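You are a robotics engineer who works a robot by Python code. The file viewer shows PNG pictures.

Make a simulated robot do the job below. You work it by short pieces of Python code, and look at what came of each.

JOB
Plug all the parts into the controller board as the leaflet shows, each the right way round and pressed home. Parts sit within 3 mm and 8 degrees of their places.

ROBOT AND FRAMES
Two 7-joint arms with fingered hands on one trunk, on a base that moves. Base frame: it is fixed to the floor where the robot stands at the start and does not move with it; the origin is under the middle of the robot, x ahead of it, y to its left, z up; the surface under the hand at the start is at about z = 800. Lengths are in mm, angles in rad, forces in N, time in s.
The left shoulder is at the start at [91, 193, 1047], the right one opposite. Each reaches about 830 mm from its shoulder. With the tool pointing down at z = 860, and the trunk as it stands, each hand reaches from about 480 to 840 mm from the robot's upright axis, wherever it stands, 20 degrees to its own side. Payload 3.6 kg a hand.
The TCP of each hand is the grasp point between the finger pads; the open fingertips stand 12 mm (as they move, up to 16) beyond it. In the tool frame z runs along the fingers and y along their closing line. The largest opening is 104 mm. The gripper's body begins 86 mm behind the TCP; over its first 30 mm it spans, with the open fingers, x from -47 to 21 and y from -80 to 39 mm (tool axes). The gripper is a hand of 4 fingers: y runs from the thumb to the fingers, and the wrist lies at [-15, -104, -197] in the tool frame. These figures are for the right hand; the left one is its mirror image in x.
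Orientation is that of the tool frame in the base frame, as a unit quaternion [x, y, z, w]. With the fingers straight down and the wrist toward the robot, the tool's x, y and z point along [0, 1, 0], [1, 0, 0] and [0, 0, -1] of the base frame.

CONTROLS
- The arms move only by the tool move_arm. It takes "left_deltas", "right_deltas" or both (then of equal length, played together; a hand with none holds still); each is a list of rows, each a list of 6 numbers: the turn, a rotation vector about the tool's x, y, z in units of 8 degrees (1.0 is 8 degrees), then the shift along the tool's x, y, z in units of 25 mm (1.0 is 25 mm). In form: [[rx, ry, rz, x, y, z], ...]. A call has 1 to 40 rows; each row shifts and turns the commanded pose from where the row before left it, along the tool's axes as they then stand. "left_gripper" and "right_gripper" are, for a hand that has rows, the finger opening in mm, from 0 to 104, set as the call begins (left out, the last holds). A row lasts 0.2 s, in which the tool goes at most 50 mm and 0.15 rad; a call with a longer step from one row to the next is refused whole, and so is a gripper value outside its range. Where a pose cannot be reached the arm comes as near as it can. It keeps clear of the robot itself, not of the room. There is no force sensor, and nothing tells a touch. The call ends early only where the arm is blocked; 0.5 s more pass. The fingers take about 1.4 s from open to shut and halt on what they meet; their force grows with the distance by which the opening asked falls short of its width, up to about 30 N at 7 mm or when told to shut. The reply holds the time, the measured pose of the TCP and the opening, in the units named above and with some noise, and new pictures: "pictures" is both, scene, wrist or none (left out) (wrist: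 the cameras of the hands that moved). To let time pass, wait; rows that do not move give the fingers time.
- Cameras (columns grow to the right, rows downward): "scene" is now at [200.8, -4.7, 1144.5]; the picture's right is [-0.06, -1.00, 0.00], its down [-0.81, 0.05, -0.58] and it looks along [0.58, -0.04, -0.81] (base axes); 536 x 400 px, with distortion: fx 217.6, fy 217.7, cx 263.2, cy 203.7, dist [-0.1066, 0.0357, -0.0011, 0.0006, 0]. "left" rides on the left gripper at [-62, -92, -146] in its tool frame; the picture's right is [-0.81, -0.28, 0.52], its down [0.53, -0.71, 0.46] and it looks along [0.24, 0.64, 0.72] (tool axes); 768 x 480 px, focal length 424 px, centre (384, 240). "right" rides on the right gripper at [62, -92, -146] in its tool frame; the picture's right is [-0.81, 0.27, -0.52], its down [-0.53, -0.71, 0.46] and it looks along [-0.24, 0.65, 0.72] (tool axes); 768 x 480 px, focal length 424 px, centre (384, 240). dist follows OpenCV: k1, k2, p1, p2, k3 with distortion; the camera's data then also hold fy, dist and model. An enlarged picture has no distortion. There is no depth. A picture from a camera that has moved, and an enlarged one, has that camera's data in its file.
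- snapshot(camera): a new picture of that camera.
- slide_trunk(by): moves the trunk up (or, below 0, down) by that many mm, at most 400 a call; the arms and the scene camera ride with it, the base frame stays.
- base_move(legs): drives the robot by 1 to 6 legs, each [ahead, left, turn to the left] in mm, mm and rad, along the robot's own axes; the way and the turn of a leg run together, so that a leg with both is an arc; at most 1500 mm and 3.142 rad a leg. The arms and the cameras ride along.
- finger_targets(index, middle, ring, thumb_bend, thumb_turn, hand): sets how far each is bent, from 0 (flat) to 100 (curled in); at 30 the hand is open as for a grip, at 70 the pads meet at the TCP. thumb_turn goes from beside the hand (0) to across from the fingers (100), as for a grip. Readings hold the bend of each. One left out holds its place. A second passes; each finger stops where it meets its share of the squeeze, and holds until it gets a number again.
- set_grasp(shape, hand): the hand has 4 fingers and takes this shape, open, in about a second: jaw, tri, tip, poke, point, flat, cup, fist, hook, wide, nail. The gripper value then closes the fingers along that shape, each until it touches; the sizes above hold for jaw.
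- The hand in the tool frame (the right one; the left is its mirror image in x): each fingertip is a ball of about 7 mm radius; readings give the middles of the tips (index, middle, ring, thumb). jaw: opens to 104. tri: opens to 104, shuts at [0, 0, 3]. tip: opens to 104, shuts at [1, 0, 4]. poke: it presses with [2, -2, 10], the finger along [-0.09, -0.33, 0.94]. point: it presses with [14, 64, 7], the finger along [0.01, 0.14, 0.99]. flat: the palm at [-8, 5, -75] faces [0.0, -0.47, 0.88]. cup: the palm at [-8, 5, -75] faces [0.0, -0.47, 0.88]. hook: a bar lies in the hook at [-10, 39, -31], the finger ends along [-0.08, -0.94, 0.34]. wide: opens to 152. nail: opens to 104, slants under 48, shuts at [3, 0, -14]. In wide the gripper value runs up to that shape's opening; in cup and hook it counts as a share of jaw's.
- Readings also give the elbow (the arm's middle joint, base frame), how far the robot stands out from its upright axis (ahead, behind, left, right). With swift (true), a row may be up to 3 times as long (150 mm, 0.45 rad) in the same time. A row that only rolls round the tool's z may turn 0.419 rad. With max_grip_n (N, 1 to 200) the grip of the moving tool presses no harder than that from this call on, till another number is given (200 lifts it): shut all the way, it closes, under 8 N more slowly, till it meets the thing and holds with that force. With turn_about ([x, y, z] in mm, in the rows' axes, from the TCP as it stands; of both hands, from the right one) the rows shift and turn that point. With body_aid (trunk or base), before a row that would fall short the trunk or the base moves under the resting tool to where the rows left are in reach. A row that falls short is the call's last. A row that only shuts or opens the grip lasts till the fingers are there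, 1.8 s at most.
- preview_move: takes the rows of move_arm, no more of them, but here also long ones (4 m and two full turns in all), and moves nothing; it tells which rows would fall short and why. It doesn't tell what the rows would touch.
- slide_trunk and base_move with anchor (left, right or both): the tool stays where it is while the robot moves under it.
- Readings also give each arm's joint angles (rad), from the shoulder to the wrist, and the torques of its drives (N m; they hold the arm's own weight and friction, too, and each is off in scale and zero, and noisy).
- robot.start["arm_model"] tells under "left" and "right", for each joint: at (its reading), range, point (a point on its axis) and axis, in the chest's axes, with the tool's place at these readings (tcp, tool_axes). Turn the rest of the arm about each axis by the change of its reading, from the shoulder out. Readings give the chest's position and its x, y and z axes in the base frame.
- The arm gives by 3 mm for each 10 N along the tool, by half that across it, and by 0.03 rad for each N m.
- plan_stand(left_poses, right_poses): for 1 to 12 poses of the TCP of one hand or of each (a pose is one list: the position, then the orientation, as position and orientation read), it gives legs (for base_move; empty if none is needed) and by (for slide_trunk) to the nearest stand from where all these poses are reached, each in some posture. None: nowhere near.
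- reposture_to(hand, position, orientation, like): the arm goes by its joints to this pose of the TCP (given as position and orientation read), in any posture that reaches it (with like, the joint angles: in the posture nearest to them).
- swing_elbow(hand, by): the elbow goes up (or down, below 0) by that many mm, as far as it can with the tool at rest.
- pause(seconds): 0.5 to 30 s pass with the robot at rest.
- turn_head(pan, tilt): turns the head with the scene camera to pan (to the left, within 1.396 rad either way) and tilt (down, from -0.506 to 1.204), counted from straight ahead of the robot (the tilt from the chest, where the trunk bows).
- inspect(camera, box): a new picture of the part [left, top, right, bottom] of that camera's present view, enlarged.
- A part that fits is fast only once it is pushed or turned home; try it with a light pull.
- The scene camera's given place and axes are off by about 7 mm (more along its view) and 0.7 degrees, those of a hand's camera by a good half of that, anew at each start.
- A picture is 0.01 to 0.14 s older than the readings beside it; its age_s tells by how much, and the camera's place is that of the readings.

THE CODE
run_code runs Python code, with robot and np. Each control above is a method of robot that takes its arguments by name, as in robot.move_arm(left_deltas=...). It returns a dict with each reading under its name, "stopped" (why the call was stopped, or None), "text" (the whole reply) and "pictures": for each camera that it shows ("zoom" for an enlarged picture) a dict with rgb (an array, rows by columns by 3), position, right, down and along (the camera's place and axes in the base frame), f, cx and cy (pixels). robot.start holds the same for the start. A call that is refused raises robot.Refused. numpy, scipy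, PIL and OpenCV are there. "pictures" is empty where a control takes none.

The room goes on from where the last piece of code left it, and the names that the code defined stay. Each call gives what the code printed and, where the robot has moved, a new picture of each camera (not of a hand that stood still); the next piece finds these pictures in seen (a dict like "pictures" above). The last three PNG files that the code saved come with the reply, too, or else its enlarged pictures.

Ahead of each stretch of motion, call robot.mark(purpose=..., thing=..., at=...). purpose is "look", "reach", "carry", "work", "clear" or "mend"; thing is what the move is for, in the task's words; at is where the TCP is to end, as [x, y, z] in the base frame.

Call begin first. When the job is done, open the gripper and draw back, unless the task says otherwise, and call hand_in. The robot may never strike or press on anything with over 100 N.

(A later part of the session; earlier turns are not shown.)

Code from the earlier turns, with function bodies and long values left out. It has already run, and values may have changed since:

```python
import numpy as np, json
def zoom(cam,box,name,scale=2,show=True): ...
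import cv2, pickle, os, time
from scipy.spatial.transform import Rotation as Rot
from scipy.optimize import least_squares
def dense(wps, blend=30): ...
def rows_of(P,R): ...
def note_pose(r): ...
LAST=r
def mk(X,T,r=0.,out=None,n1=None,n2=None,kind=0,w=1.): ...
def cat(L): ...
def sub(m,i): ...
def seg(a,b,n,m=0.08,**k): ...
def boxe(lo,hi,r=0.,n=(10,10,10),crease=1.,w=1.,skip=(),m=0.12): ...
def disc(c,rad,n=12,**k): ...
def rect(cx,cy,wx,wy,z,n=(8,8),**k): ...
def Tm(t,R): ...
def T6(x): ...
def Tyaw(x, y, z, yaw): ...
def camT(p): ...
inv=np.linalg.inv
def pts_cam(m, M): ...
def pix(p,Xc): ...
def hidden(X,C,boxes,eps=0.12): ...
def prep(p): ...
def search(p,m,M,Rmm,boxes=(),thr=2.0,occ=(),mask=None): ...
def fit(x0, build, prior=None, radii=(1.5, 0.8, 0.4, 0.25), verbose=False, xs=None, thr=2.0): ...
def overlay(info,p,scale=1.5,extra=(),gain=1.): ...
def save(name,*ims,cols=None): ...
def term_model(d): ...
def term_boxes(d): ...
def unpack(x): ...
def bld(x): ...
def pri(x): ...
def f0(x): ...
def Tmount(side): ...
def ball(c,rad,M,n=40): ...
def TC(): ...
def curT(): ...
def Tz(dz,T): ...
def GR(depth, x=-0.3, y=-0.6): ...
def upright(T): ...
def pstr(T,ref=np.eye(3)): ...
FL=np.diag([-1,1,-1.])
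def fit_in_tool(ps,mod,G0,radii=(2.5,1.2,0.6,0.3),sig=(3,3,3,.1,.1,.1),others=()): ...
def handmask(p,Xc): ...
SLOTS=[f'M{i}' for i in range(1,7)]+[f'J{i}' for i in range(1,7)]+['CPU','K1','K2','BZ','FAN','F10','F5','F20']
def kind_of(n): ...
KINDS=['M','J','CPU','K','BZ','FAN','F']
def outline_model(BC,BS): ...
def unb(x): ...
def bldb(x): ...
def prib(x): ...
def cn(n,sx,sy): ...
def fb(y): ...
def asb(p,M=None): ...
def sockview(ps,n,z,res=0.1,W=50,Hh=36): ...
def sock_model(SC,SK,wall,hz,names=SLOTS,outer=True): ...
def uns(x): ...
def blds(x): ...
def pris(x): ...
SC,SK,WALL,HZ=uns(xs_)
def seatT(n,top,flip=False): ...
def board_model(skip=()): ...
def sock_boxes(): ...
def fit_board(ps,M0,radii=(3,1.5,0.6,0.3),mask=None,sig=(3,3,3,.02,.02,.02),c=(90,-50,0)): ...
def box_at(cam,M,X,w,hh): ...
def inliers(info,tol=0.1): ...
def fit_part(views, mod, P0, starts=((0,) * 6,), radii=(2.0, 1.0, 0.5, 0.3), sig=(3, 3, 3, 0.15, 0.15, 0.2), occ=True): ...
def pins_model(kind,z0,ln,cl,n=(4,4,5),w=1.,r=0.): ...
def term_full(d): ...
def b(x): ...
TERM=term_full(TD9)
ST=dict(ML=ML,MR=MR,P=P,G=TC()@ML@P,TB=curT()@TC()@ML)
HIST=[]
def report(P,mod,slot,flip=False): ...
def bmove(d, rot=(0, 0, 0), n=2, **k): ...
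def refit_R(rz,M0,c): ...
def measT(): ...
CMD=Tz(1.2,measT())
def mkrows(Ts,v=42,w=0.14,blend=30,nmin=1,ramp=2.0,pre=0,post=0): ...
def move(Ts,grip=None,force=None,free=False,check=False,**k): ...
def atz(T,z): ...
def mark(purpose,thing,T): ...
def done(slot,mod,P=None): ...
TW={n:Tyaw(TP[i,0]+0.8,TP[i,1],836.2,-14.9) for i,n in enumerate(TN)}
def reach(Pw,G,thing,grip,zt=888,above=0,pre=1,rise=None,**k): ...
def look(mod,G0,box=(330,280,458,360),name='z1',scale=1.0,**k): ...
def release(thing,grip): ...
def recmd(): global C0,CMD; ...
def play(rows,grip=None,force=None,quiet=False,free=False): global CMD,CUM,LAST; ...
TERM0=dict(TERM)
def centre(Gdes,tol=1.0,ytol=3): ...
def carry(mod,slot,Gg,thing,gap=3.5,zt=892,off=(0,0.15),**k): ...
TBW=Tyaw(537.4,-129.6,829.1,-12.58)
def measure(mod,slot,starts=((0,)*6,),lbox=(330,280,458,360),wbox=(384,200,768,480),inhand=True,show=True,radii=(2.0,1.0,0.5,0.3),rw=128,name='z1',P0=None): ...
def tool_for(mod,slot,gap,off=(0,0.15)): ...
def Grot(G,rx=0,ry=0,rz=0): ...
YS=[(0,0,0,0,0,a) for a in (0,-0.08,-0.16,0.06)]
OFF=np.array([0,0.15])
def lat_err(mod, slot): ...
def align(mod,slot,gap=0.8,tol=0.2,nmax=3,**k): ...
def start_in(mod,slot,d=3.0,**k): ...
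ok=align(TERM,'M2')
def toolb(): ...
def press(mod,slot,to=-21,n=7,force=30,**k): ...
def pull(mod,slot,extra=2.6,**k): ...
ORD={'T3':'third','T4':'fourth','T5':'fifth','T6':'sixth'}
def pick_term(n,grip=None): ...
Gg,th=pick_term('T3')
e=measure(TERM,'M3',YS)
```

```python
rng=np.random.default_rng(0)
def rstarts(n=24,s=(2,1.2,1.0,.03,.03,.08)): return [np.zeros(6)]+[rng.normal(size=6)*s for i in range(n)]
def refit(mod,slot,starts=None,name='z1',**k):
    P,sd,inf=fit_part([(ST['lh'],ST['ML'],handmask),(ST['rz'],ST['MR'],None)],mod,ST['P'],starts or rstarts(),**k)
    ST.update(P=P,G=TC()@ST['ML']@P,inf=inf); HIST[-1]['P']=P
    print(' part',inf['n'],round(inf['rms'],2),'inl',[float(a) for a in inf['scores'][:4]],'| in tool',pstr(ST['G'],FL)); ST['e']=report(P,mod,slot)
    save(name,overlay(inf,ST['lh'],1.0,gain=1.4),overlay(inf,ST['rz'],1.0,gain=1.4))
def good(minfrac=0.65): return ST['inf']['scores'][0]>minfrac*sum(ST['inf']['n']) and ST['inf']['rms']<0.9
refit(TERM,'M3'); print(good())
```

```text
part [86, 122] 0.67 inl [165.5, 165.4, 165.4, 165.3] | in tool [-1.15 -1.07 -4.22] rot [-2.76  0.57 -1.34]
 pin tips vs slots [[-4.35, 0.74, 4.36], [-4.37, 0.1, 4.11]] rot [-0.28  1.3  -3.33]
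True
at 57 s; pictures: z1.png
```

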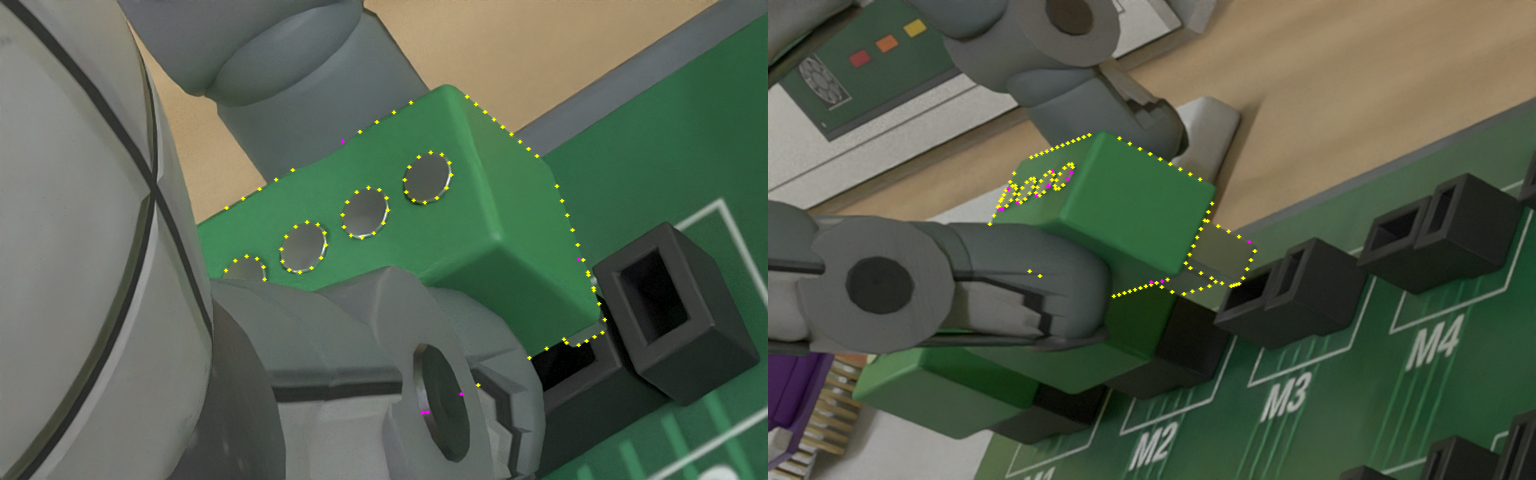

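```python
_measure=measure
def measure(mod,slot,starts=None,**k):
    e=_measure(mod,slot,starts or rstarts(3,(.7,.7,.7,.02,.02,.05)),**k)
    if not good():
        refit(mod,slot,name=k.get('name','z1')); assert good(0.55),'bad fit'
    return ST['e']
def entered(mod,slot): return ST['e'][:,2].max()<-0.65 and lat_err(mod,slot)<0.75
def insert(mod,slot,th,to=-21,home=-7.6,**k):
    ok=align(mod,slot,**k)
    if not ok: print('not aligned'); return False
    mark('work',th+' into '+slot,Tz(-9,CMD)); start_in(mod,slot,**k)
    if not entered(mod,slot): print('not entered'); return False
    e=press(mod,slot,to=to,**k)
    if e[:,2].max()>home: print('not home'); return False
    e=pull(mod,slot,**k); print('HOME' if e[:,2].max()<home else 'came loose'); return e[:,2].max()<home
OFF=np.array([0,0.12])
ok=insert(TERM,'M3',th)
```

```text
t 57.8 rows 3 stop None pos [ 523.1 -201.1  856.3] act-cmd [ 0.5  0.1 -1.3] [ 0.28  0.01 -0.29] w 10.1 tips [-1.7, 12.1, 3.6] [-0.1, -11.4, 3.2] tq [15.94, -1.12, 6.15]
 L [652, 40] 0.67 R [217] 0.69 part [87, 124] 0.68 inl [172.7, 172.4, 172.3] | in tool [-1.19 -1.13 -4.3 ] rot [-2.78  0.63 -1.22] | tool [72.32  1.4  28.68] rot [-2.72 -0.23 -1.03]
 pin tips vs slots [[-0.07, 0.12, 1.09], [-0.07, 0.08, 1.01]] rot [-0.06  0.4  -0.18]
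t 58.7 rows 3 stop None pos [ 523.4 -201.5  854.3] act-cmd [ 0.8 -0.2  0.7] [ 0.17 -0.03 -0.31] w 10.5 tips [-1.7, 12.1, 3.6] [-0.1, -11.4, 3.2] tq [14.27, -0.75, 5.1]
 L [632, 37] 0.66 R [231] 0.64 part [79, 107] 0.71 inl [150.1, 150.0, 149.6] | in tool [-1.18 -1.05 -4.83] rot [-4.34  1.03 -1.13] | tool [72.56  1.91 25.78] rot [-2.77 -0.26 -1.  ]
 pin tips vs slots [[0.01, 0.03, -1.25], [0.01, 0.01, -1.4]] rot [-1.58  0.76 -0.11]
t 60.2 rows 7 stop None pos [ 522.3 -202.   846.8] act-cmd [ 0.2 -1.  11.2] [-0.34 -0.4  -0.21] w 9.7 tips [-0.5, 11.3, 4.1] [0.9, -10.0, 2.1] tq [4.32, 0.36, -0.18]
 L [585, 29] 0.69 R [249] 0.74 part [72, 94] 0.8 inl [134.9, 133.5, 26.4] | in tool [-0.75 -0.81 -6.32] rot [-3.71  0.8  -2.32] | tool [72.81  1.19 17.81] rot [-3.29 -0.74 -1.1 ]
 pin tips vs slots [[0.04, -0.01, -7.78], [0.04, -0.25, -7.8]] rot [-0.42  0.1  -1.22]
 deflection 11.2
t 61.2 rows 3 stop None pos [ 522.8 -201.4  847.3] act-cmd [ 0.5 -0.2 -2.1] [ 0.14  0.07 -0.23] w 8.9 tips [-0.5, 11.3, 4.1] [-0.7, -10.6, 1.8] tq [16.32, -0.64, 6.47]
 L [582, 22] 0.66 R [269] 0.77 part [73, 94] 0.75 inl [136.3, 135.3, 135.1] | in tool [-0.99 -1.19 -4.95] rot [-3.36  0.5  -2.29] | tool [72.5   1.54 19.17] rot [-2.63 -0.42 -1.1 ]
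 pin tips vs slots [[0.01, -0.04, -7.79], [0.01, -0.27, -7.81]] rot [-0.73  0.1  -1.19]
 pull: deflection -1.2 part rose -0.01
HOME
at 61 s; pictures: scene, left, z1.png
```

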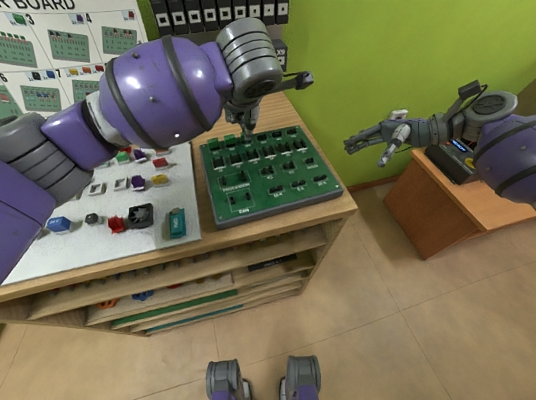

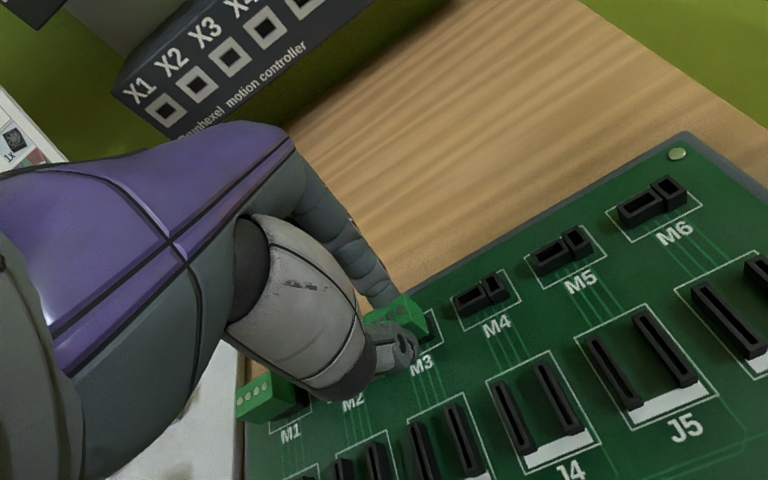

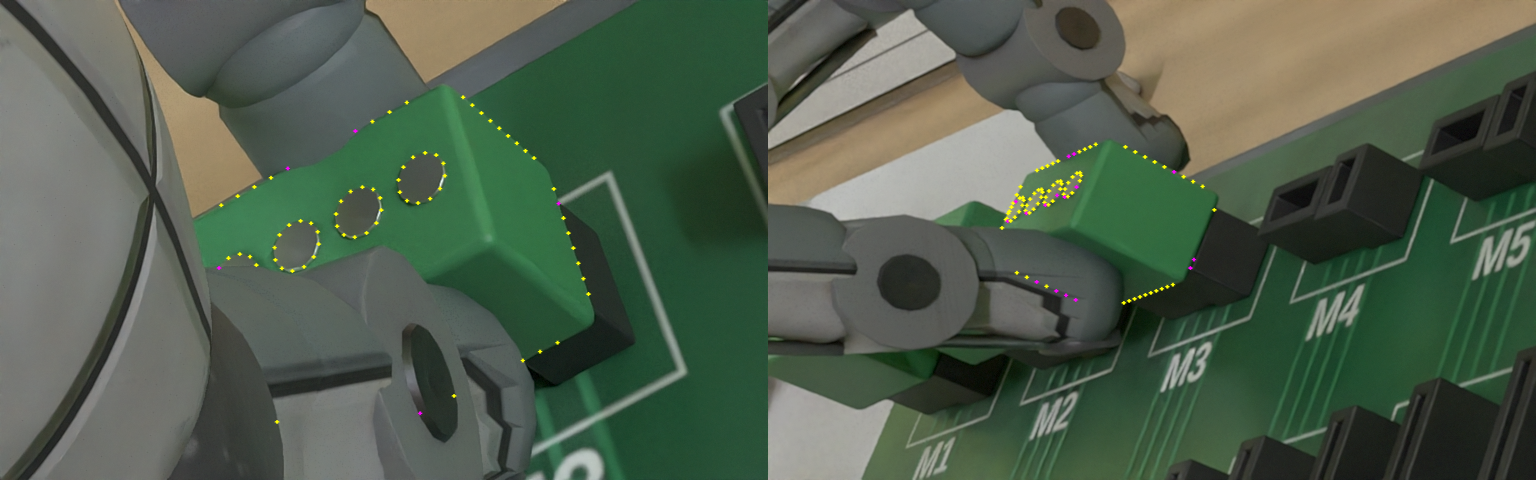

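```python
OFF=np.array([0,0.1])
def pick_term(n,grip=None,Gd=None,tol=2.3):
    th=f'{ORD[n]} green terminal block'; Gd=GR(6.8,-0.9,-1.2) if Gd is None else Gd
    reach(TW[n],Gd,th,grip,pre=0)
    G=look(TERM0,inv(measT())@TW[n],name='z3')
    assert np.abs(G[:3,3]-Gd[:3,3]).max()<5
    centre(Gd,tol=tol); play([[0]*6],grip=0,force=7)
    G=look(TERM0,ST['G'],name='z2'); assert 8<LAST['left_gripper_width']<15
    Gg=Grot(GR(7.0,-1.3,-1.4),-2.6,0,0); Gg[2,3]=G[2,3]+0.4; return Gg,th
done('M3',TERM); release('third green terminal block',28)
Gg,th=pick_term('T4')
carry(TERM,'M4',Gg,th+' to M4',gap=3,grip=0,force=15)
e=measure(TERM,'M4',rstarts())
ok=insert(TERM,'M4',th)
```

```text
t 66.0 rows 14 stop None pos [661.8 167.3 832.3] act-cmd [ 0.4 -1.2 -0.9] [-0.03  0.04 -0.2 ] w 27.9 tips [0.4, 20.8, 2.9] [-0.2, -22.3, 2.8] tq [9.42, 7.64, 7.34]
 part in tool [ -4.24  -6.37 -12.36] rot [-15.41  -6.9    5.02] n [31] 1.41 inl 20.3 world [654.55 164.86 844.62] rot [-16.94   9.15 -99.24]
Traceback (most recent call last):
  File "code58", line 12, in <module>
    Gg,th=pick_term('T4')
          ~~~~~~~~~^^^^^^
  File "code58", line 7, in pick_term
    assert np.abs(G[:3,3]-Gd[:3,3]).max()<5
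           ^^^^^^^^^^^^^^^^^^^^^^^^^^^^^^^^
AssertionError
at 66 s; pictures: scene, left, z3.png
```

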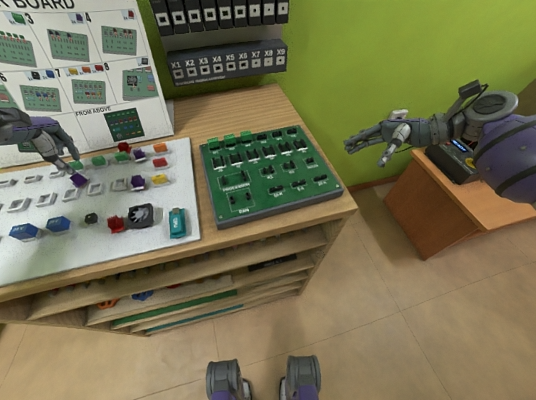

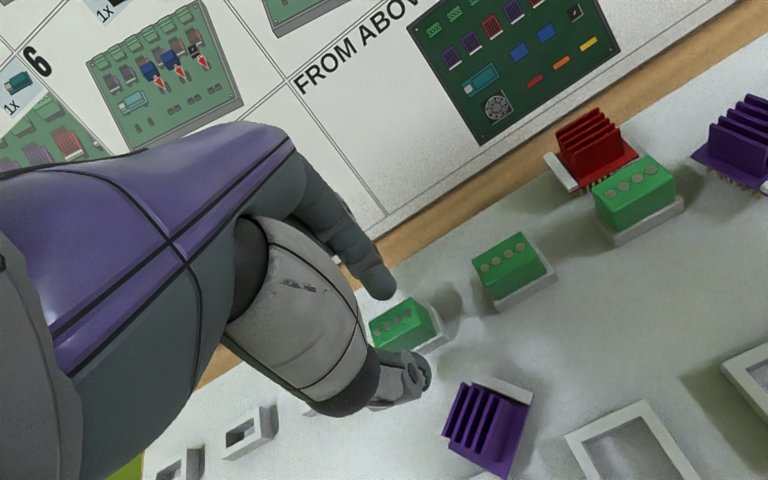

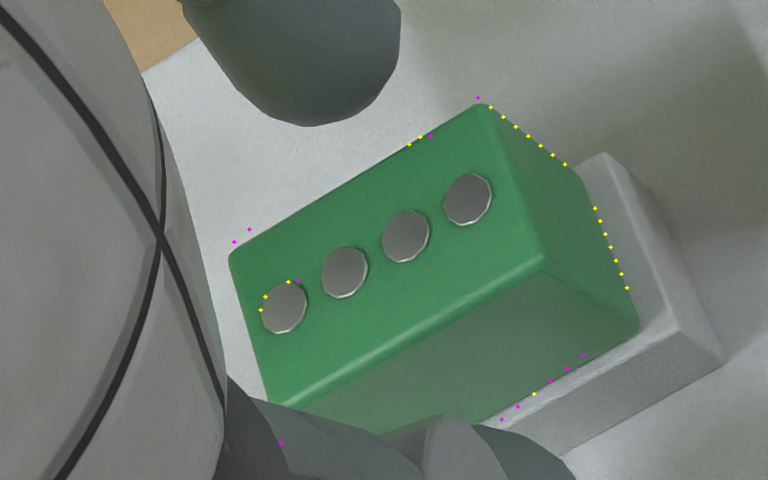

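```python
def fit_in_tool(ps,mod,G0,radii=(2.0,1.0,0.5,0.3),sig=(2,2,2,.03,.03,.1),ns=12,s=(1.5,1.5,1,.01,.01,.05)):
    Ci=inv(TC())
    def b(x):
        G=G0@T6(x); return [dict(p=p,m=mod['m'],M=Ci@G,boxes=mod['boxes'],mask=handmask) for p in ps]
    R=[]
    for st in rstarts(ns,s):
        x,sd,info=fit(st,b,lambda x:x/np.array(sig),radii=radii,xs=np.array([1,1,1,.05,.05,.05])); R.append((inliers(info),x,sd,info))
    sc,x,sd,info=max(R,key=lambda a:a[0]); return G0@T6(x),sd,info
G,sd,inf=fit_in_tool([ST['lp']],TERM0,inv(measT())@TW['T4']); print(pstr(G,FL),inliers(inf),inf['n'],pstr(measT()@G)); ST['G']=G
DV=[(measT(),zoom('left',[420,365,580,480],'z1',1.3)),(measT(),zoom('left',[530,90,730,250],'z2',1.3))]
```

```text
[ 2.11 -3.77 -3.27] rot [-0.32 -0.74 -0.52] 52.15145431014099 [58] [658.71 170.3  835.53] rot [  -0.95   -0.22 -105.62]
at 66 s; pictures: z1.png, z2.png
```

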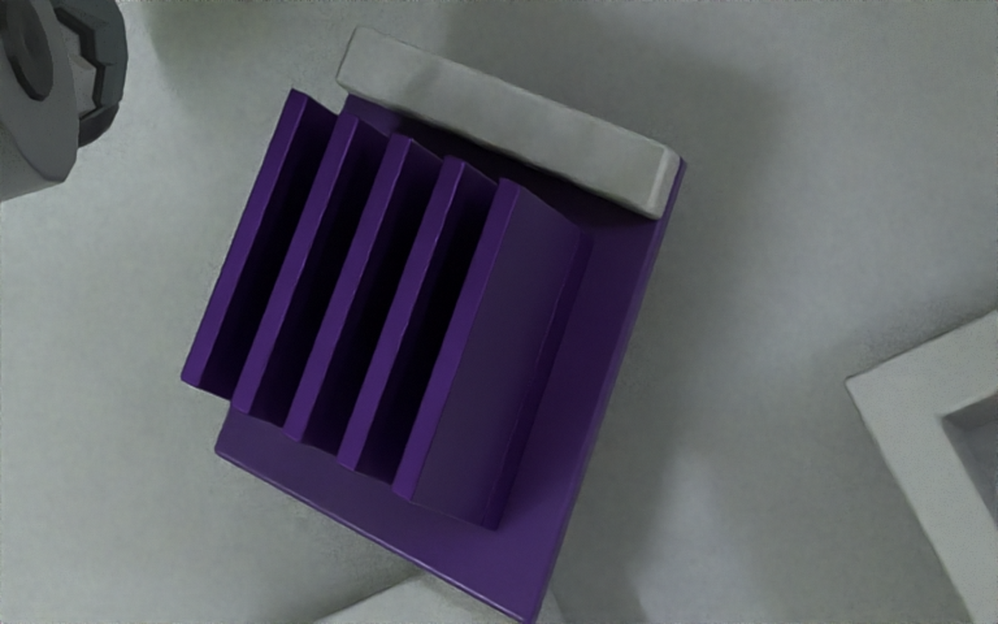

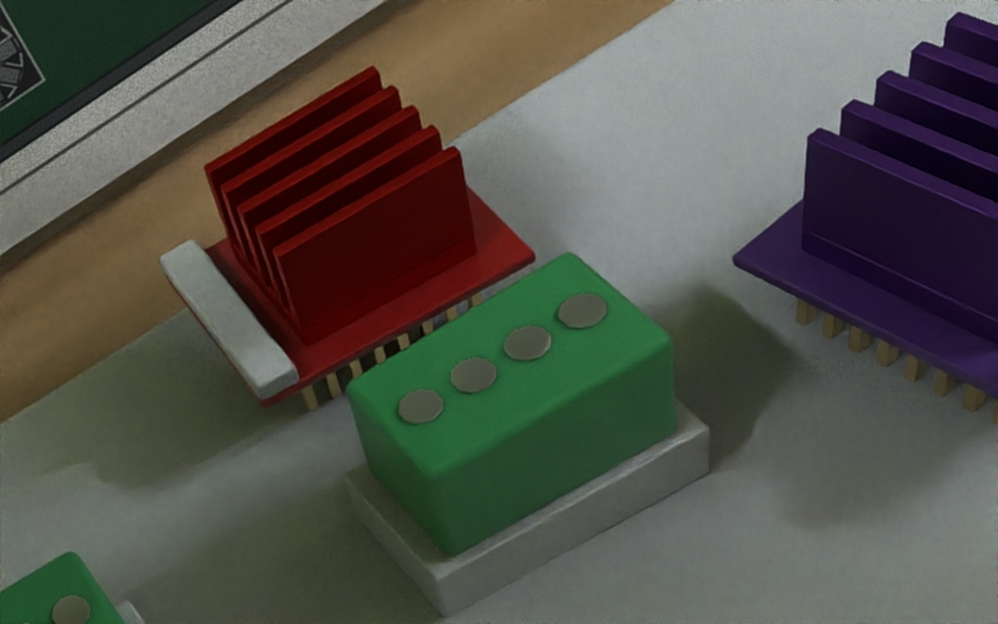

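```python
def tensor(p,sig):
    key=('_st',round(sig,1))
    if key not in p:
        im=prep(p); gx=cv2.Sobel(im,cv2.CV_32F,1,0)/8; gy=cv2.Sobel(im,cv2.CV_32F,0,1)/8
        def cm(a,b):
            la,lb=a.mean(2),b.mean(2); return la*lb+3*((a-la[...,None])*(b-lb[...,None])).mean(2)
        xx,xy,yy=cm(gx,gx),cm(gx,gy),cm(gy,gy); mag=xx+yy; nrm=1/(mag+9)
        p[key]=cv2.GaussianBlur(np.dstack([(xx-yy)*nrm,2*xy*nrm]).astype(np.float32),(0,0),sig)
    return p[key]
def coarse(items_at,rng_=(4,4,3),yaws=np.arange(-12,12.1,3),step=0.5,top=5,tilts=((0,0),)):
    gs=[np.arange(-r,r+1e-6,step) for r in rng_]; D=np.stack(np.meshgrid(*gs,indexing='ij'),-1).reshape(-1,3); out=[]
    for tx,ty in tilts:
      for yw in yaws:
        x=np.r_[0,0,0,np.radians([tx,ty,yw])]; sc=np.zeros(len(D)); base=items_at(np.zeros(6))
        for it,b0 in zip(items_at(x),base):
            p=it['p']; Xc,Tc,vis,X,C=pts_cam(it['m'],it['M'])
            if len(it.get('boxes',())): vis&=~hidden(X,C,it['boxes'])
            if it.get('mask') is not None: vis&=it['mask'](p,Xc)
            Xc=Xc[vis];Tc=Tc[vis]; uv=pix(p,Xc); t=pix(p,Xc+0.1*Tc)-uv; a=2*np.arctan2(t[:,0],-t[:,1]); c,s=np.cos(a),np.sin(a)
            F=tensor(p,max(1.5,0.3*p['f']/np.median(Xc[:,2]))); H,W=F.shape[:2]
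            Q=Xc[None]+(D@b0['M'][:3,:3].T)[:,None]; u=(p['f']*Q[...,0]/Q[...,2]+p['cx']).astype(int); v=(p['f']*Q[...,1]/Q[...,2]+p['cy']).astype(int)
            ok=(u>=0)&(u<W)&(v>=0)&(v<H); f=F[v.clip(0,H-1),u.clip(0,W-1)]; sc+=(np.maximum(f[...,0]*c+f[...,1]*s,0)*ok*it['m']['w'][vis]).sum(1)
        for j in np.argsort(-sc)[:40]: out.append((sc[j],np.r_[D[j],x[3:]]))
    out.sort(key=lambda a:-a[0]); pick=[]
    for s,x in out:
        if all(np.abs((x-y)/[1.2,1.2,1.2,.06,.06,.06]).max()>1 for y in pick): pick.append(x)
        if len(pick)>=top: break
    return pick
def fit_in_tool(ps,mod,G0,radii=(1.0,0.5,0.3),sig=(2.5,2.5,1.5,.03,.03,.15),rng_=(5,5,1.5),yaws=np.arange(-12,12.1,3),top=6):
    Ci=inv(TC())
    def b(x):
        G=G0@T6(x); return [dict(p=p,m=mod['m'],M=Ci@G,boxes=mod['boxes'],mask=handmask) for p in ps]
    R=[]
    for st in coarse(b,rng_,yaws,top=top):
        x,sd,info=fit(st,b,lambda x:x/np.array(sig),radii=radii,xs=np.array([1,1,1,.05,.05,.05])); R.append((inliers(info),x,sd,info))
    sc,x,sd,info=max(R,key=lambda a:a[0]); return G0@T6(x),sd,info
def cstarts(mod,P0,views,**k):
    return coarse(lambda x:[dict(p=p,m=mod['m'],M=M@P0@T6(x),boxes=mod['boxes'],mask=mk_) for p,M,mk_ in views],**k)
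_fit_part=fit_part
def fit_part(views,mod,P0,starts=None,**k):
    if isinstance(starts,str):
        starts=cstarts(mod,P0,views,rng_=(4.5,3,2.5),top=8,tilts=((0,0),(0,3),(0,-3))); k['radii']=(1.2,0.6,0.3)
    return _fit_part(views,mod,P0,starts,**k)
t=time.time(); G,sd,inf=fit_in_tool([ST['lp']],TERM0,inv(measT())@TW['T4']); print(time.time()-t,pstr(G,FL),inliers(inf),inf['n'],pstr(measT()@G)); ST['G']=G
save('z1',overlay(inf,ST['lp'],1,gain=1.4))
```

```text
0.5179102420806885 [-2.74 -3.35 -2.59] rot [-0.5   0.22 -0.01] 89.08352160176408 [93] [657.85 165.51 834.85] rot [  -0.2     0.62 -105.1 ]
at 66 s; pictures: z1.png
```

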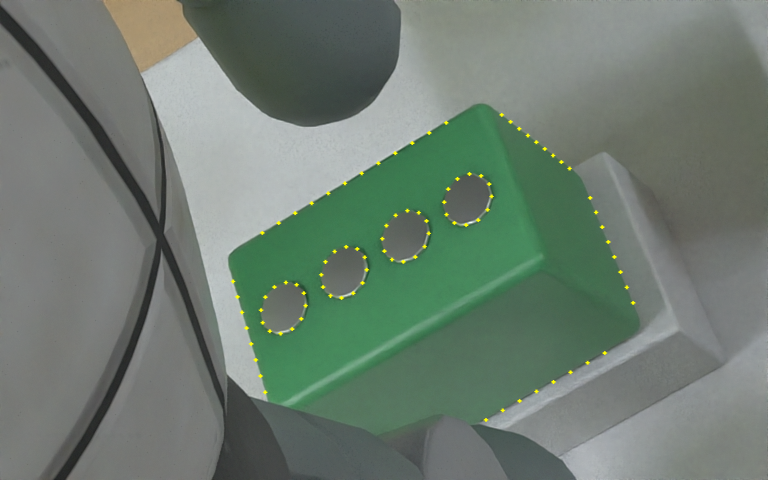

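```python
Gd=GR(6.8,-0.9,-1.2); th='fourth green terminal block'
centre(Gd,tol=1.5); play([[0]*6],grip=0,force=7)
G=look(TERM0,ST['G'],name='z2'); assert 8<LAST['left_gripper_width']<15
Gg=Grot(GR(7.0,-1.3,-1.4),-2.6,0,0); Gg[2,3]=G[2,3]+0.4
print([ (hh['slot'],(Tm((hh['T'][:3,3]+hh['rd'][:3,3])/2,hh['T'][:3,:3])@TC()@hh['ML']@np.r_[SC[SLOTS.index(hh['slot'])],0,1]-TBW@np.r_[SC[SLOTS.index(hh['slot'])],0,1])[:3].round(1).tolist()) for hh in HIST[10:]])
carry(TERM,'M4',Gg,th+' to M4',gap=3,grip=0,force=15)
e=measure(TERM,'M4','grid')
ok=insert(TERM,'M4',th)
```

```text
t 66.5 rows 2 stop None pos [660.6 166.  831.8] act-cmd [ 1.5 -0.8 -0.7] [-0.09  0.09 -0.15] w 27.9 tips [0.4, 20.8, 2.9] [-0.2, -22.3, 2.8] tq [8.79, 7.22, 7.16]
t 68.0 rows 1 stop None pos [660.3 165.7 831.9] act-cmd [ 1.2 -1.2 -0.6] [-0.08  0.09 -0.12] w 11.5 tips [-0.2, 12.9, 3.9] [-0.5, -11.2, 3.2] tq [8.87, 7.39, 7.12]
 part in tool [-0.72 -0.46 -3.75] rot [-2.   -0.07 -0.41] n [76] 0.44 inl 70.0 world [659.67 165.14 835.61] rot [  -1.65    1.76 -105.47]
[('M1', [-0.0, 0.5, -1.5]), ('M1', [0.4, 0.4, -0.4]), ('M2', [-1.2, -0.3, -0.0]), ('M2', [-0.5, 0.4, -1.0]), ('M2', [-0.7, -0.3, -0.8]), ('M2', [0.2, 0.6, -0.9]), ('M2', [-0.9, -0.1, -1.5]), ('M3', [-0.7, -0.1, -0.2]), ('M3', [0.1, -0.5, -1.5]), ('M3', [-0.1, -0.6, -0.5]), ('M3', [-0.4, -1.1, -0.1]), ('M3', [-0.4, -0.6, -1.0])]
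t 71.2 rows 14 stop None pos [ 515.9 -236.3  859.8] act-cmd [ 0.6 -0.1 -0.9] [ 0.16 -0.02 -0.11] w 11.4 tips [-0.4, 12.3, 3.4] [-0.5, -9.8, 2.1] tq [16.53, -0.45, 6.23]
 L [536, 52] 0.61 R [183] 0.78 part [83, 123] 0.66 inl [161.0, 160.6, 160.5] | in tool [-0.57 -0.41 -3.76] rot [-2.1   0.   -1.26] | tool [108.29   2.68  31.38] rot [-2.7   0.07  0.05]
 pin tips vs slots [[-1.3, 2.49, 3.25], [-1.3, 2.24, 3.23]] rot [ 0.6   0.1  -1.31]
t 72.3 rows 3 stop None pos [ 514.3 -237.3  858.8] act-cmd [ 1.2 -0.3  0.4] [-0.05  0.03  0.02] w 11.4 tips [-0.4, 12.3, 3.4] [-0.5, -9.8, 2.1] tq [16.89, -0.78, 6.13]
 L [526, 34] 0.57 R [174] 0.71 part [83, 121] 0.7 inl [165.7, 165.1, 73.4] | in tool [-0.53 -0.36 -3.66] rot [-2.2  -0.12 -1.32] | tool [109.96   0.46  30.31] rot [-2.11 -0.22 -1.38]
 pin tips vs slots [[0.51, -0.0, 2.07], [0.51, 0.01, 2.13]] rot [-0.08 -0.35  0.05]
t 73.0 rows 2 stop None pos [ 513.4 -237.6  856.3] act-cmd [ 0.1 -0.9 -0.8] [-0.03 -0.13  0.08] w 11.4 tips [-0.4, 12.3, 3.4] [-0.5, -9.8, 2.1] tq [16.18, -0.29, 6.03]
 L [525, 38] 0.62 R [177] 0.64 part [75, 107] 0.74 inl [146.6, 146.4, 146.2] | in tool [-0.67 -0.34 -3.77] rot [-2.29 -0.13 -0.71] | tool [109.38   0.59  28.28] rot [-2.28  0.23 -1.34]
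 pin tips vs slots [[-0.08, 0.12, 0.16], [-0.08, 0.25, 0.14]] rot [-0.01  0.09  0.63]
t 73.9 rows 3 stop None pos [ 514.2 -236.8  854.6] act-cmd [ 1.  -0.1  0.7] [-0.15 -0.14  0.03] w 11.4 tips [-0.4, 12.3, 3.4] [-0.5, -9.8, 2.1] tq [14.77, -0.46, 5.07]
 L [520, 35] 0.6 R [184] 0.64 part [74, 108] 0.72 inl [147.5, 147.5, 147.4] | in tool [-0.68 -0.3  -4.03] rot [-2.27 -0.14 -0.76] | tool [109.39   0.47  26.71] rot [-2.31  0.19 -1.34]
 pin tips vs slots [[-0.05, 0.06, -1.15], [-0.05, 0.17, -1.16]] rot [0.04 0.04 0.58]
t 75.6 rows 7 stop None pos [ 513.6 -236.9  847.2] act-cmd [ 0.4 -0.2 11.3] [-0.46 -0.53  0.09] w 10.3 tips [-0.4, 12.3, 3.4] [-0.1, -9.1, 1.8] tq [5.09, -0.53, -0.14]
 L [495, 28] 0.6 R [202] 0.75 part [72, 89] 0.74 inl [133.1, 133.0, 33.3] | in tool [-0.58  0.31 -5.51] rot [-3.2   0.34 -0.81] | tool [109.57   0.16  18.49] rot [-2.85 -0.22 -1.38]
 pin tips vs slots [[-0.04, 0.08, -7.85], [-0.04, 0.19, -7.87]] rot [-0.35  0.1   0.56]
 deflection 11.4
t 76.5 rows 3 stop None pos [ 513.1 -236.5  849. ] act-cmd [-0.2  0.4 -0.9] [-0.03 -0.05  0.14] w 9.5 tips [-0.4, 12.3, 3.4] [-0.1, -9.1, 1.8] tq [18.1, -1.39, 6.89]
 L [498, 28] 0.63 R [214] 0.71 part [63, 89] 0.73 inl [125.9, 125.9, 125.6] | in tool [-0.5   0.15 -4.13] rot [-3.22 -0.11 -0.8 ] | tool [109.59   0.36  19.92] rot [-2.18  0.21 -1.39]
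 pin tips vs slots [[-0.05, -0.05, -7.82], [-0.05, 0.07, -7.83]] rot [-1.04  0.07  0.59]
 pull: deflection -1.2 part rose 0.03
HOME
at 77 s; pictures: scene, left, z2.png, z1.png
```

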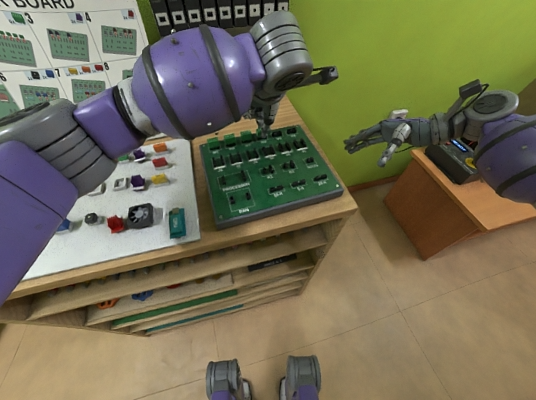

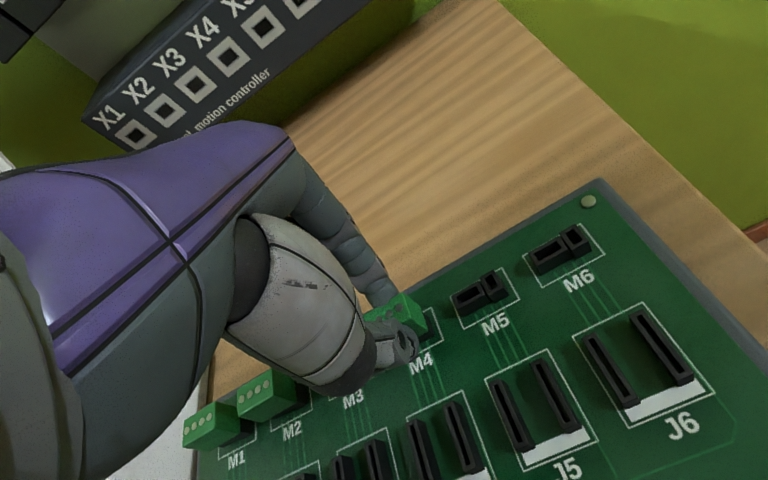

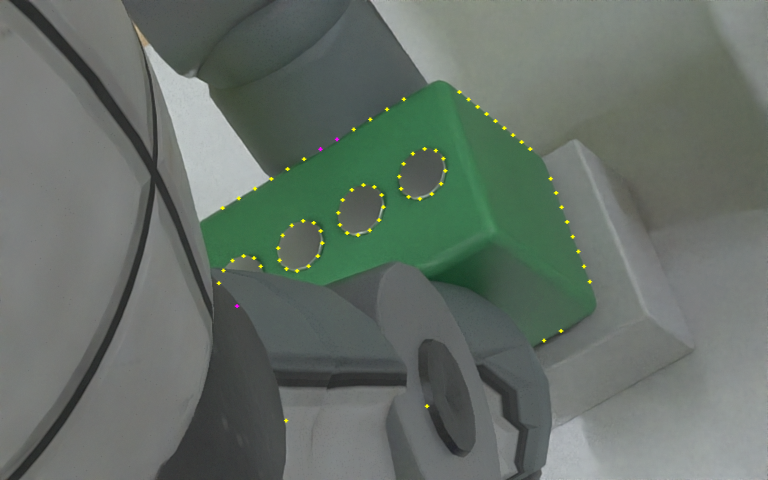

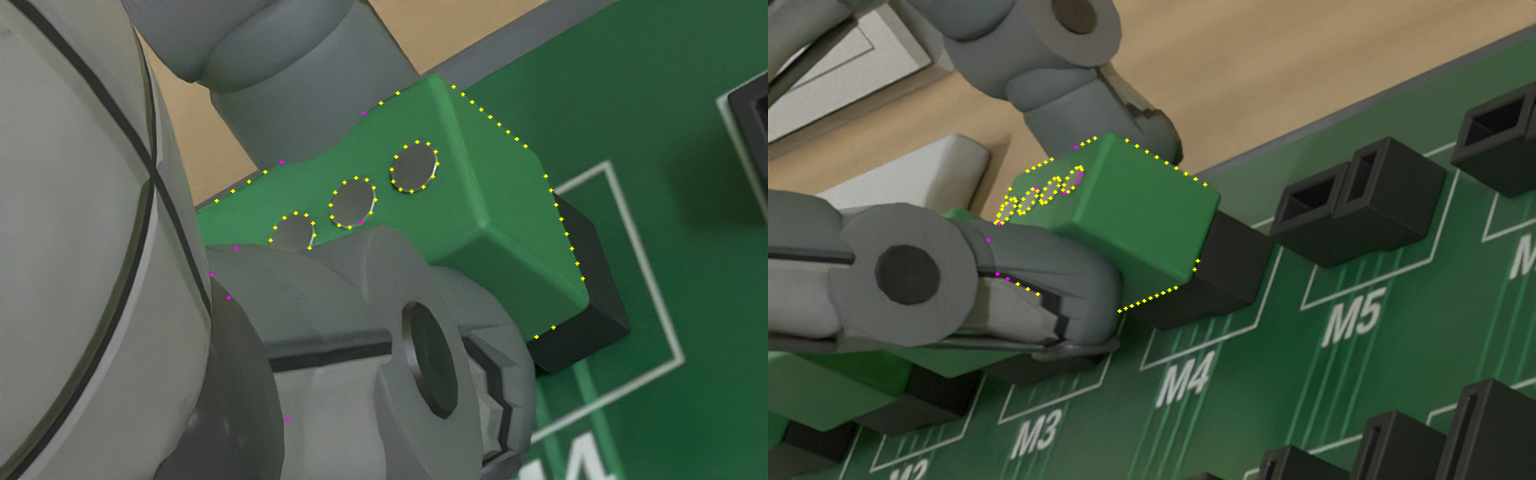

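```python
for n,o in (('T5',(-1.6,-2.8,-0.8)),('T6',(-2,-3.3,-0.9))): TW[n][:3,3]+=o
TBW=Tyaw(537.0,-129.9,828.4,-12.58)
done('M4',TERM); release('fourth green terminal block',28)
th='fifth green terminal block'; Gd=GR(6.8,-0.8,-0.8)
reach(TW['T5'],Gd,th,None,pre=0)
G=look(TERM0,inv(measT())@TW['T5'],name=None); assert np.abs(G[:3,3]-Gd[:3,3]).max()<5
DV+=[(measT(),zoom('left',[430,160,630,320],'z2',1.0)),(measT(),zoom('left',[560,150,720,260],'z3',1.0))]
centre(Gd,tol=2.0); play([[0]*6],grip=0,force=7)
G=look(TERM0,ST['G'],name=None); assert 8<LAST['left_gripper_width']<15
Gg=Grot(GR(7.0,-0.8,-0.8),-2.3,0,-0.5); Gg[2,3]=G[2,3]
carry(TERM,'M5',Gg,th+' to M5',gap=3,grip=0,force=15)
WB=(330,250,700,480)
e=measure(TERM,'M5','grid',wbox=WB)
ok=insert(TERM,'M5',th,wbox=WB)
```

```text
t 81.1 rows 13 stop None pos [645.6 117.4 832.5] act-cmd [-0.5  1.6  0.1] [ 0.13  0.   -0.08] w 29.6 tips [0.0, 21.0, 4.3] [-0.4, -21.4, 3.7] tq [10.75, 5.33, 6.97]
 part in tool [-1.99  0.02 -2.65] rot [-0.51 -0.07 -0.18] n [106] 0.58 inl 101.2 world [645.11 115.42 835.13] rot [  -0.33    0.54 -105.15]
t 82.8 rows 1 stop None pos [646.1 117.5 832.3] act-cmd [ 0.1  1.4 -0.2] [ 0.1  -0.06 -0.06] w 11.8 tips [-1.3, 12.6, 3.8] [-0.5, -12.3, 2.4] tq [9.77, 5.46, 6.93]
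 part in tool [-3.04 -1.7  -3.52] rot [ 0.13  1.53 -0.13] n [84] 0.69 inl 76.4 world [643.63 115.01 835.79] rot [   1.62    1.04 -105.07]
t 86.1 rows 14 stop None pos [ 503.9 -271.4  859.8] act-cmd [-2.2  1.2 -0. ] [-0.14 -0.18 -0.12] w 10.8 tips [-3.7, 12.1, 3.9] [-2.9, -11.5, 2.3] tq [16.67, -0.67, 5.98]
 L [328, 23] 0.61 R [145] 0.7 part [86, 120] 0.67 inl [174.0, 173.9, 173.8] | in tool [-5.09 -1.28 -2.99] rot [-2.49 -1.43  2.48] | tool [145.32  -1.25  30.41] rot [-2.56 -0.27 -0.35]
 pin tips vs slots [[4.32, -2.69, 1.38], [4.31, -2.15, 1.72]] rot [ 0.07 -1.76  2.79]
t 87.1 rows 3 stop None pos [ 510.  -270.4  859.5] act-cmd [ 1.1 -1.1 -0.2] [-0.09 -0.07  0.23] w 10.6 tips [-2.5, 11.0, 4.2] [-3.3, -11.8, 1.5] tq [17.25, -1.8, 5.96]
 L [349, 41] 0.64 R [162] 0.72 part [87, 122] 0.72 inl [168.3, 168.2, 168.0] | in tool [-4.93 -1.6  -2.86] rot [-1.87 -1.5   1.83] | tool [142.34   3.98  30.76] rot [-2.55  1.49  2.19]
 pin tips vs slots [[0.46, 2.47, 1.55], [0.46, 2.39, 1.55]] rot [ 0.67 -0.01 -0.37]
t 87.7 rows 2 stop None pos [ 507.8 -269.1  860.2] act-cmd [ 0.9 -0.8  0.7] [-0.05 -0.31 -0.27] w 10.6 tips [-2.5, 11.0, 4.2] [-3.3, -11.8, 1.5] tq [17.38, -0.55, 6.06]
 L [355, 42] 0.62 R [158] 0.79 part [88, 120] 0.75 inl [169.0, 168.9, 168.8] | in tool [-4.88 -1.5  -2.69] rot [-1.93 -1.5   1.81] | tool [141.8    1.59  31.58] rot [-2.06  1.63  2.21]
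 pin tips vs slots [[-0.19, -0.02, 2.21], [-0.19, -0.1, 2.18]] rot [ 0.13  0.13 -0.4 ]
t 88.4 rows 2 stop None pos [ 508.1 -269.5  857.1] act-cmd [ 1.  -1.  -0.9] [ 0.31 -0.03 -0.06] w 10.7 tips [-2.5, 11.0, 4.2] [-3.3, -11.8, 1.5] tq [16.15, -1.82, 5.53]
 L [344, 33] 0.64 R [152] 0.64 part [79, 109] 0.65 inl [159.8, 159.7, 159.6] | in tool [-4.92 -1.64 -2.97] rot [-2.24 -1.24  1.92] | tool [142.04   2.16  29.26] rot [-1.57  1.72  1.73]
 pin tips vs slots [[-0.03, 0.09, 0.2], [-0.03, 0.13, 0.1]] rot [-0.66  0.49  0.21]
t 89.4 rows 3 stop None pos [ 508.6 -268.4  856.4] act-cmd [1.6 0.2 1.4] [ 0.32 -0.12  0.04] w 11.2 tips [-2.5, 11.0, 4.2] [-3.3, -11.8, 1.5] tq [14.97, -0.91, 4.86]
 L [339, 36] 0.6 R [156] 0.66 part [77, 108] 0.68 inl [155.7, 155.6, 155.5] | in tool [-4.82 -1.62 -3.25] rot [-2.1  -2.94  1.98] | tool [141.42   2.07  27.58] rot [-1.63  1.71  1.71]
 pin tips vs slots [[-0.03, 0.08, -1.32], [-0.03, 0.13, -1.08]] rot [-0.48 -1.23  0.25]
t 91.0 rows 7 stop None pos [ 507.8 -271.2  847.4] act-cmd [ 0.9 -1.9 10.5] [-0.41 -0.45 -0.1 ] w 8.7 tips [-1.1, 10.8, 4.3] [-2.2, -10.3, 1.9] tq [5.39, 0.25, -0.31]
 L [314, 23] 0.69 R [152] 0.72 part [74, 93] 0.74 inl [138.3, 137.8, 36.6] | in tool [-3.03 -0.95 -4.77] rot [-2.66 -1.38  3.49] | tool [143.66   1.53  19.31] rot [-2.12  1.23  1.74]
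 pin tips vs slots [[0.01, 0.06, -7.91], [0.01, 0.4, -7.88]] rot [-0.53 -0.18  1.75]
 deflection 11.2
t 92.0 rows 3 stop None pos [ 508.2 -271.   849.5] act-cmd [ 1.2 -1.6 -1.2] [ 0.23 -0.07 -0.09] w 8.3 tips [-1.1, 10.8, 4.3] [-1.0, -10.7, 1.9] tq [17.97, -0.79, 6.46]
 L [321, 23] 0.69 R [149] 0.66 part [66, 89] 0.71 inl [129.4, 129.3, 129.1] | in tool [-2.98 -1.16 -3.39] rot [-2.56 -1.63  3.33] | tool [143.78   1.74  20.8 ] rot [-1.57  1.67  1.72]
 pin tips vs slots [[-0.0, -0.03, -7.79], [-0.01, 0.28, -7.8]] rot [-0.97  0.04  1.63]
 pull: deflection -1.1 part rose 0.1
HOME
at 92 s; pictures: scene, left, z2.png, z3.png, z1.png
```

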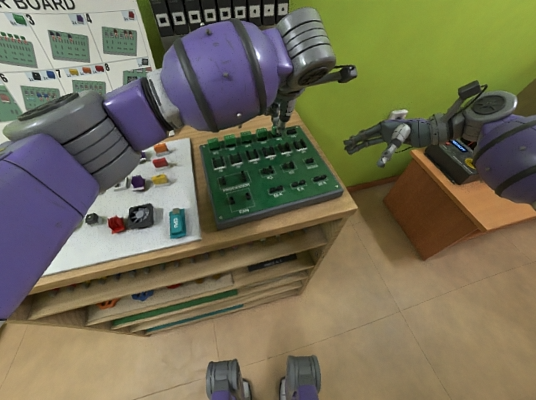

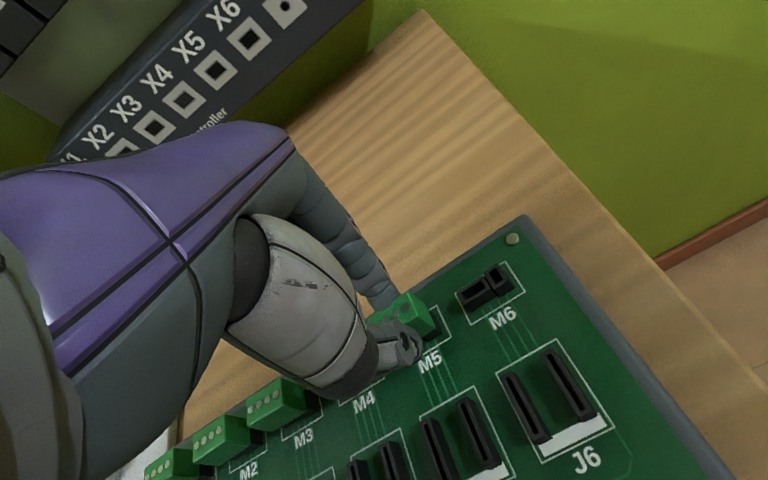

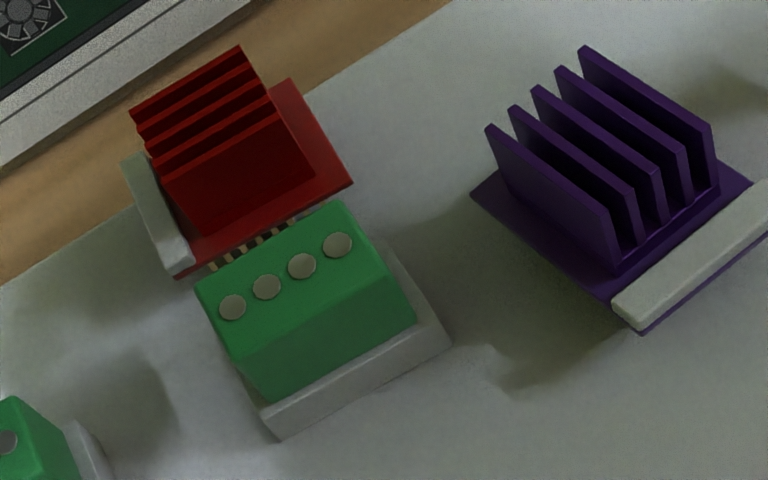

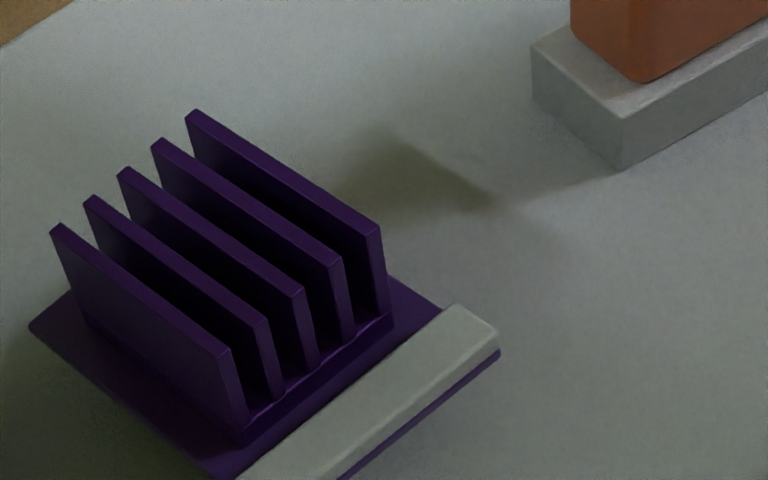

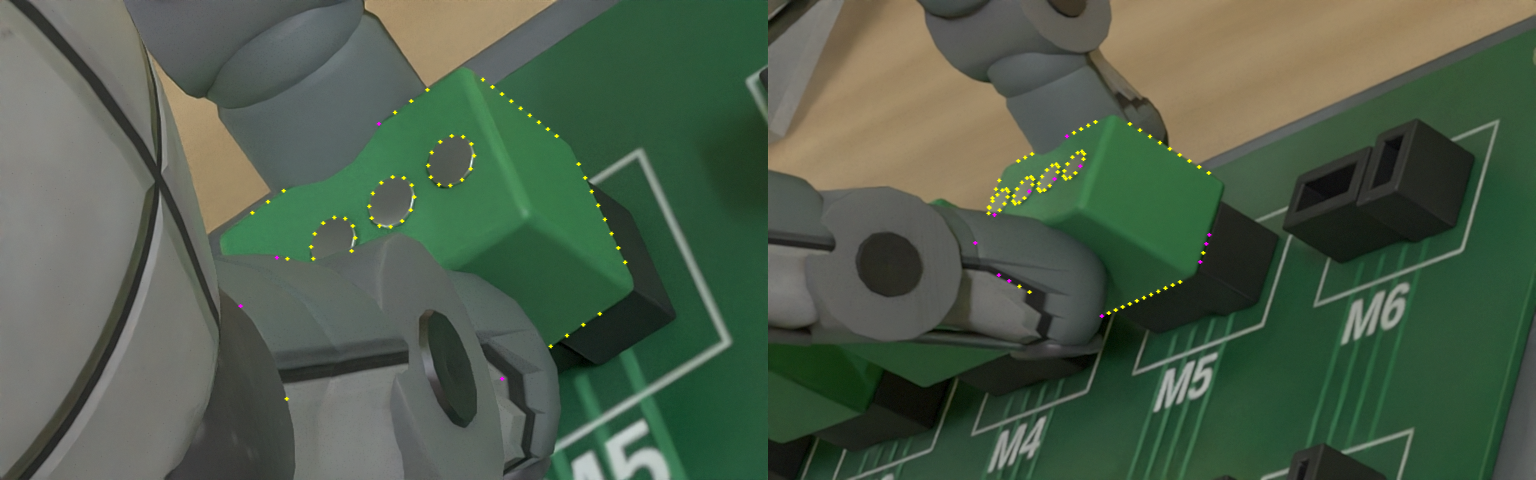

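```python
DD0=np.array([22.8,29.7,1.3,17.0,15.3,17.6,1.5,1.3,3.0,4.0,2.5,22.8]) # Wp,Lp,tp,H,Wh,Lh,yc,fin t,base h,bar len,bar h,bar W
def drv_geo(d):
    Wp,Lp,tp,H,Wh,Lh,yc,ft,bh,bl,bz,bw=d[:12]; z1=-H+tp
    pcb=([-Wp/2,-Lp/2,-H],[Wp/2,Lp/2,z1]); bar=([-bw/2,-Lp/2,z1],[bw/2,-Lp/2+bl,z1+bz]); base=([-Wh/2,yc-Lh/2,z1],[Wh/2,yc+Lh/2,z1+bh])
    fins=[([cx-ft/2,yc-Lh/2,z1+bh],[cx+ft/2,yc+Lh/2,0]) for cx in np.linspace(-Wh/2+ft/2,Wh/2-ft/2,5)]
    return pcb,bar,base,fins
def drv_full(d,pins=True):
    pcb,bar,base,fins=drv_geo(d); H=d[3]
    ms=[boxe(*pcb,0.15,n=(10,12,0),crease=0,m=0.06),boxe(*bar,0.4,n=(8,2,1),crease=0)]
    for i,f in enumerate(fins): ms.append(boxe(*f,0.1,n=(1,5,4),crease=0,skip=('bottom',),w=1 if i in (0,4) else 0.7,m=0.15))
    bx=[]
    if pins:
        pw=d[12] if len(d)>12 else 1.0; pp=d[13] if len(d)>13 else 2.66; pl=d[14] if len(d)>14 else 8.0
        for sx in (-8.44,8.44):
            for j in range(8):
                cy=(j-3.5)*pp; b=([sx-pw/2,cy-pw/2,-H-pl],[sx+pw/2,cy+pw/2,-H]); bx.append(b); ms.append(boxe(*b,0.,n=(1,1,2),crease=0,m=0.25,w=0.7))
    else: pl=8.
    return dict(m=cat(ms),boxes=bx+[pcb,bar,base]+fins,H=H,W=d[5],pin=pl,solid=[pcb,bar,([base[0][0],base[0][1],base[0][2]],[base[1][0],base[1][1],0])])
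def dpts(d):
    Wp,Lp,tp,H,Wh,Lh,yc,ft,bh,bl,bz,bw=d; z1=-H+tp; a,b=yc-Lh/2,yc+Lh/2
    A=[([Wh/2,a,0],(293,89)),([Wh/2,b,0],(181,378)),([-Wh/2,a,0],(520,184)),([-Wh/2,b,0],(411,500)),([-Wh/2,b,z1],(498,530)),([-Wh/2,a,z1],(592,234)),([Wp/2,Lp/2,z1],(215,450)),([-Wp/2,Lp/2,z1],(530,622)),([-Wp/2,-Lp/2,-H],(686,163)),
       ([bw/2,-Lp/2,z1+bz],(356,27)),([bw/2,-Lp/2+bl,z1+bz],(335,79)),([-bw/2,-Lp/2,z1+bz],(668,148)),([-bw/2,-Lp/2+bl,z1+bz],(648,212))]
    B=[([-Wh/2,b,0],(50,233)),([-Wh/2,a,0],(217,355)),([Wh/2,b,0],(197,110)),([Wh/2,a,0],(379,226)),([-Wh/2,a,z1],(243,445)),([-Wp/2,Lp/2,z1],(29,325)),([Wp/2,-Lp/2,-H],(500,357)),([bw/2,-Lp/2,z1+bz],(497,331)),([bw/2,-Lp/2+bl,z1+bz],(456,304))]
    C=[([Wh/2,a,0],(161,182)),([Wh/2,b,0],(279,115)),([-Wh/2,a,0],(129,110)),([-Wh/2,b,0],(240,45)),([Wh/2,a,z1],(203,238)),([Wh/2,b,z1],(316,174)),([Wp/2,Lp/2,z1],(353,181)),([-Wp/2,Lp/2,z1],(290,79))]
    return [(X,np.array(u)/1.3) for X,u in A],B,C
def fd(x):
    out=[]
    for k,(pts,(Tt,p)) in enumerate(zip(dpts(x[9:]),(DV[0],DV[3],DV[2]))):
        M=inv(Tt@TC())@Tyaw(x[3*k],x[3*k+1],836.2,x[3*k+2]); out+=list((pix(p,np.array([X for X,u in pts])@M[:3,:3].T+M[:3,3])-np.array([u for X,u in pts])).ravel())
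    return np.r_[out,(x[9:]-DD0)/1]
s=least_squares(fd,np.r_[610,165,118,614,30,-3,660,58,-110,DD0],x_scale='jac',loss='soft_l1'); print(s.x,np.sqrt(np.mean(s.fun**2)))
xd=s.x.copy()
```

```text
[ 608.71  161.11  118.12  615.52   28.69   -3.92  660.65   57.25 -108.96   22.61   29.26    1.95   18.24   15.52   18.51    1.23    1.3     3.      3.96
    2.41   22.48] 1.5246816584724576
at 92 s; pictures: none, as the robot has not moved
```

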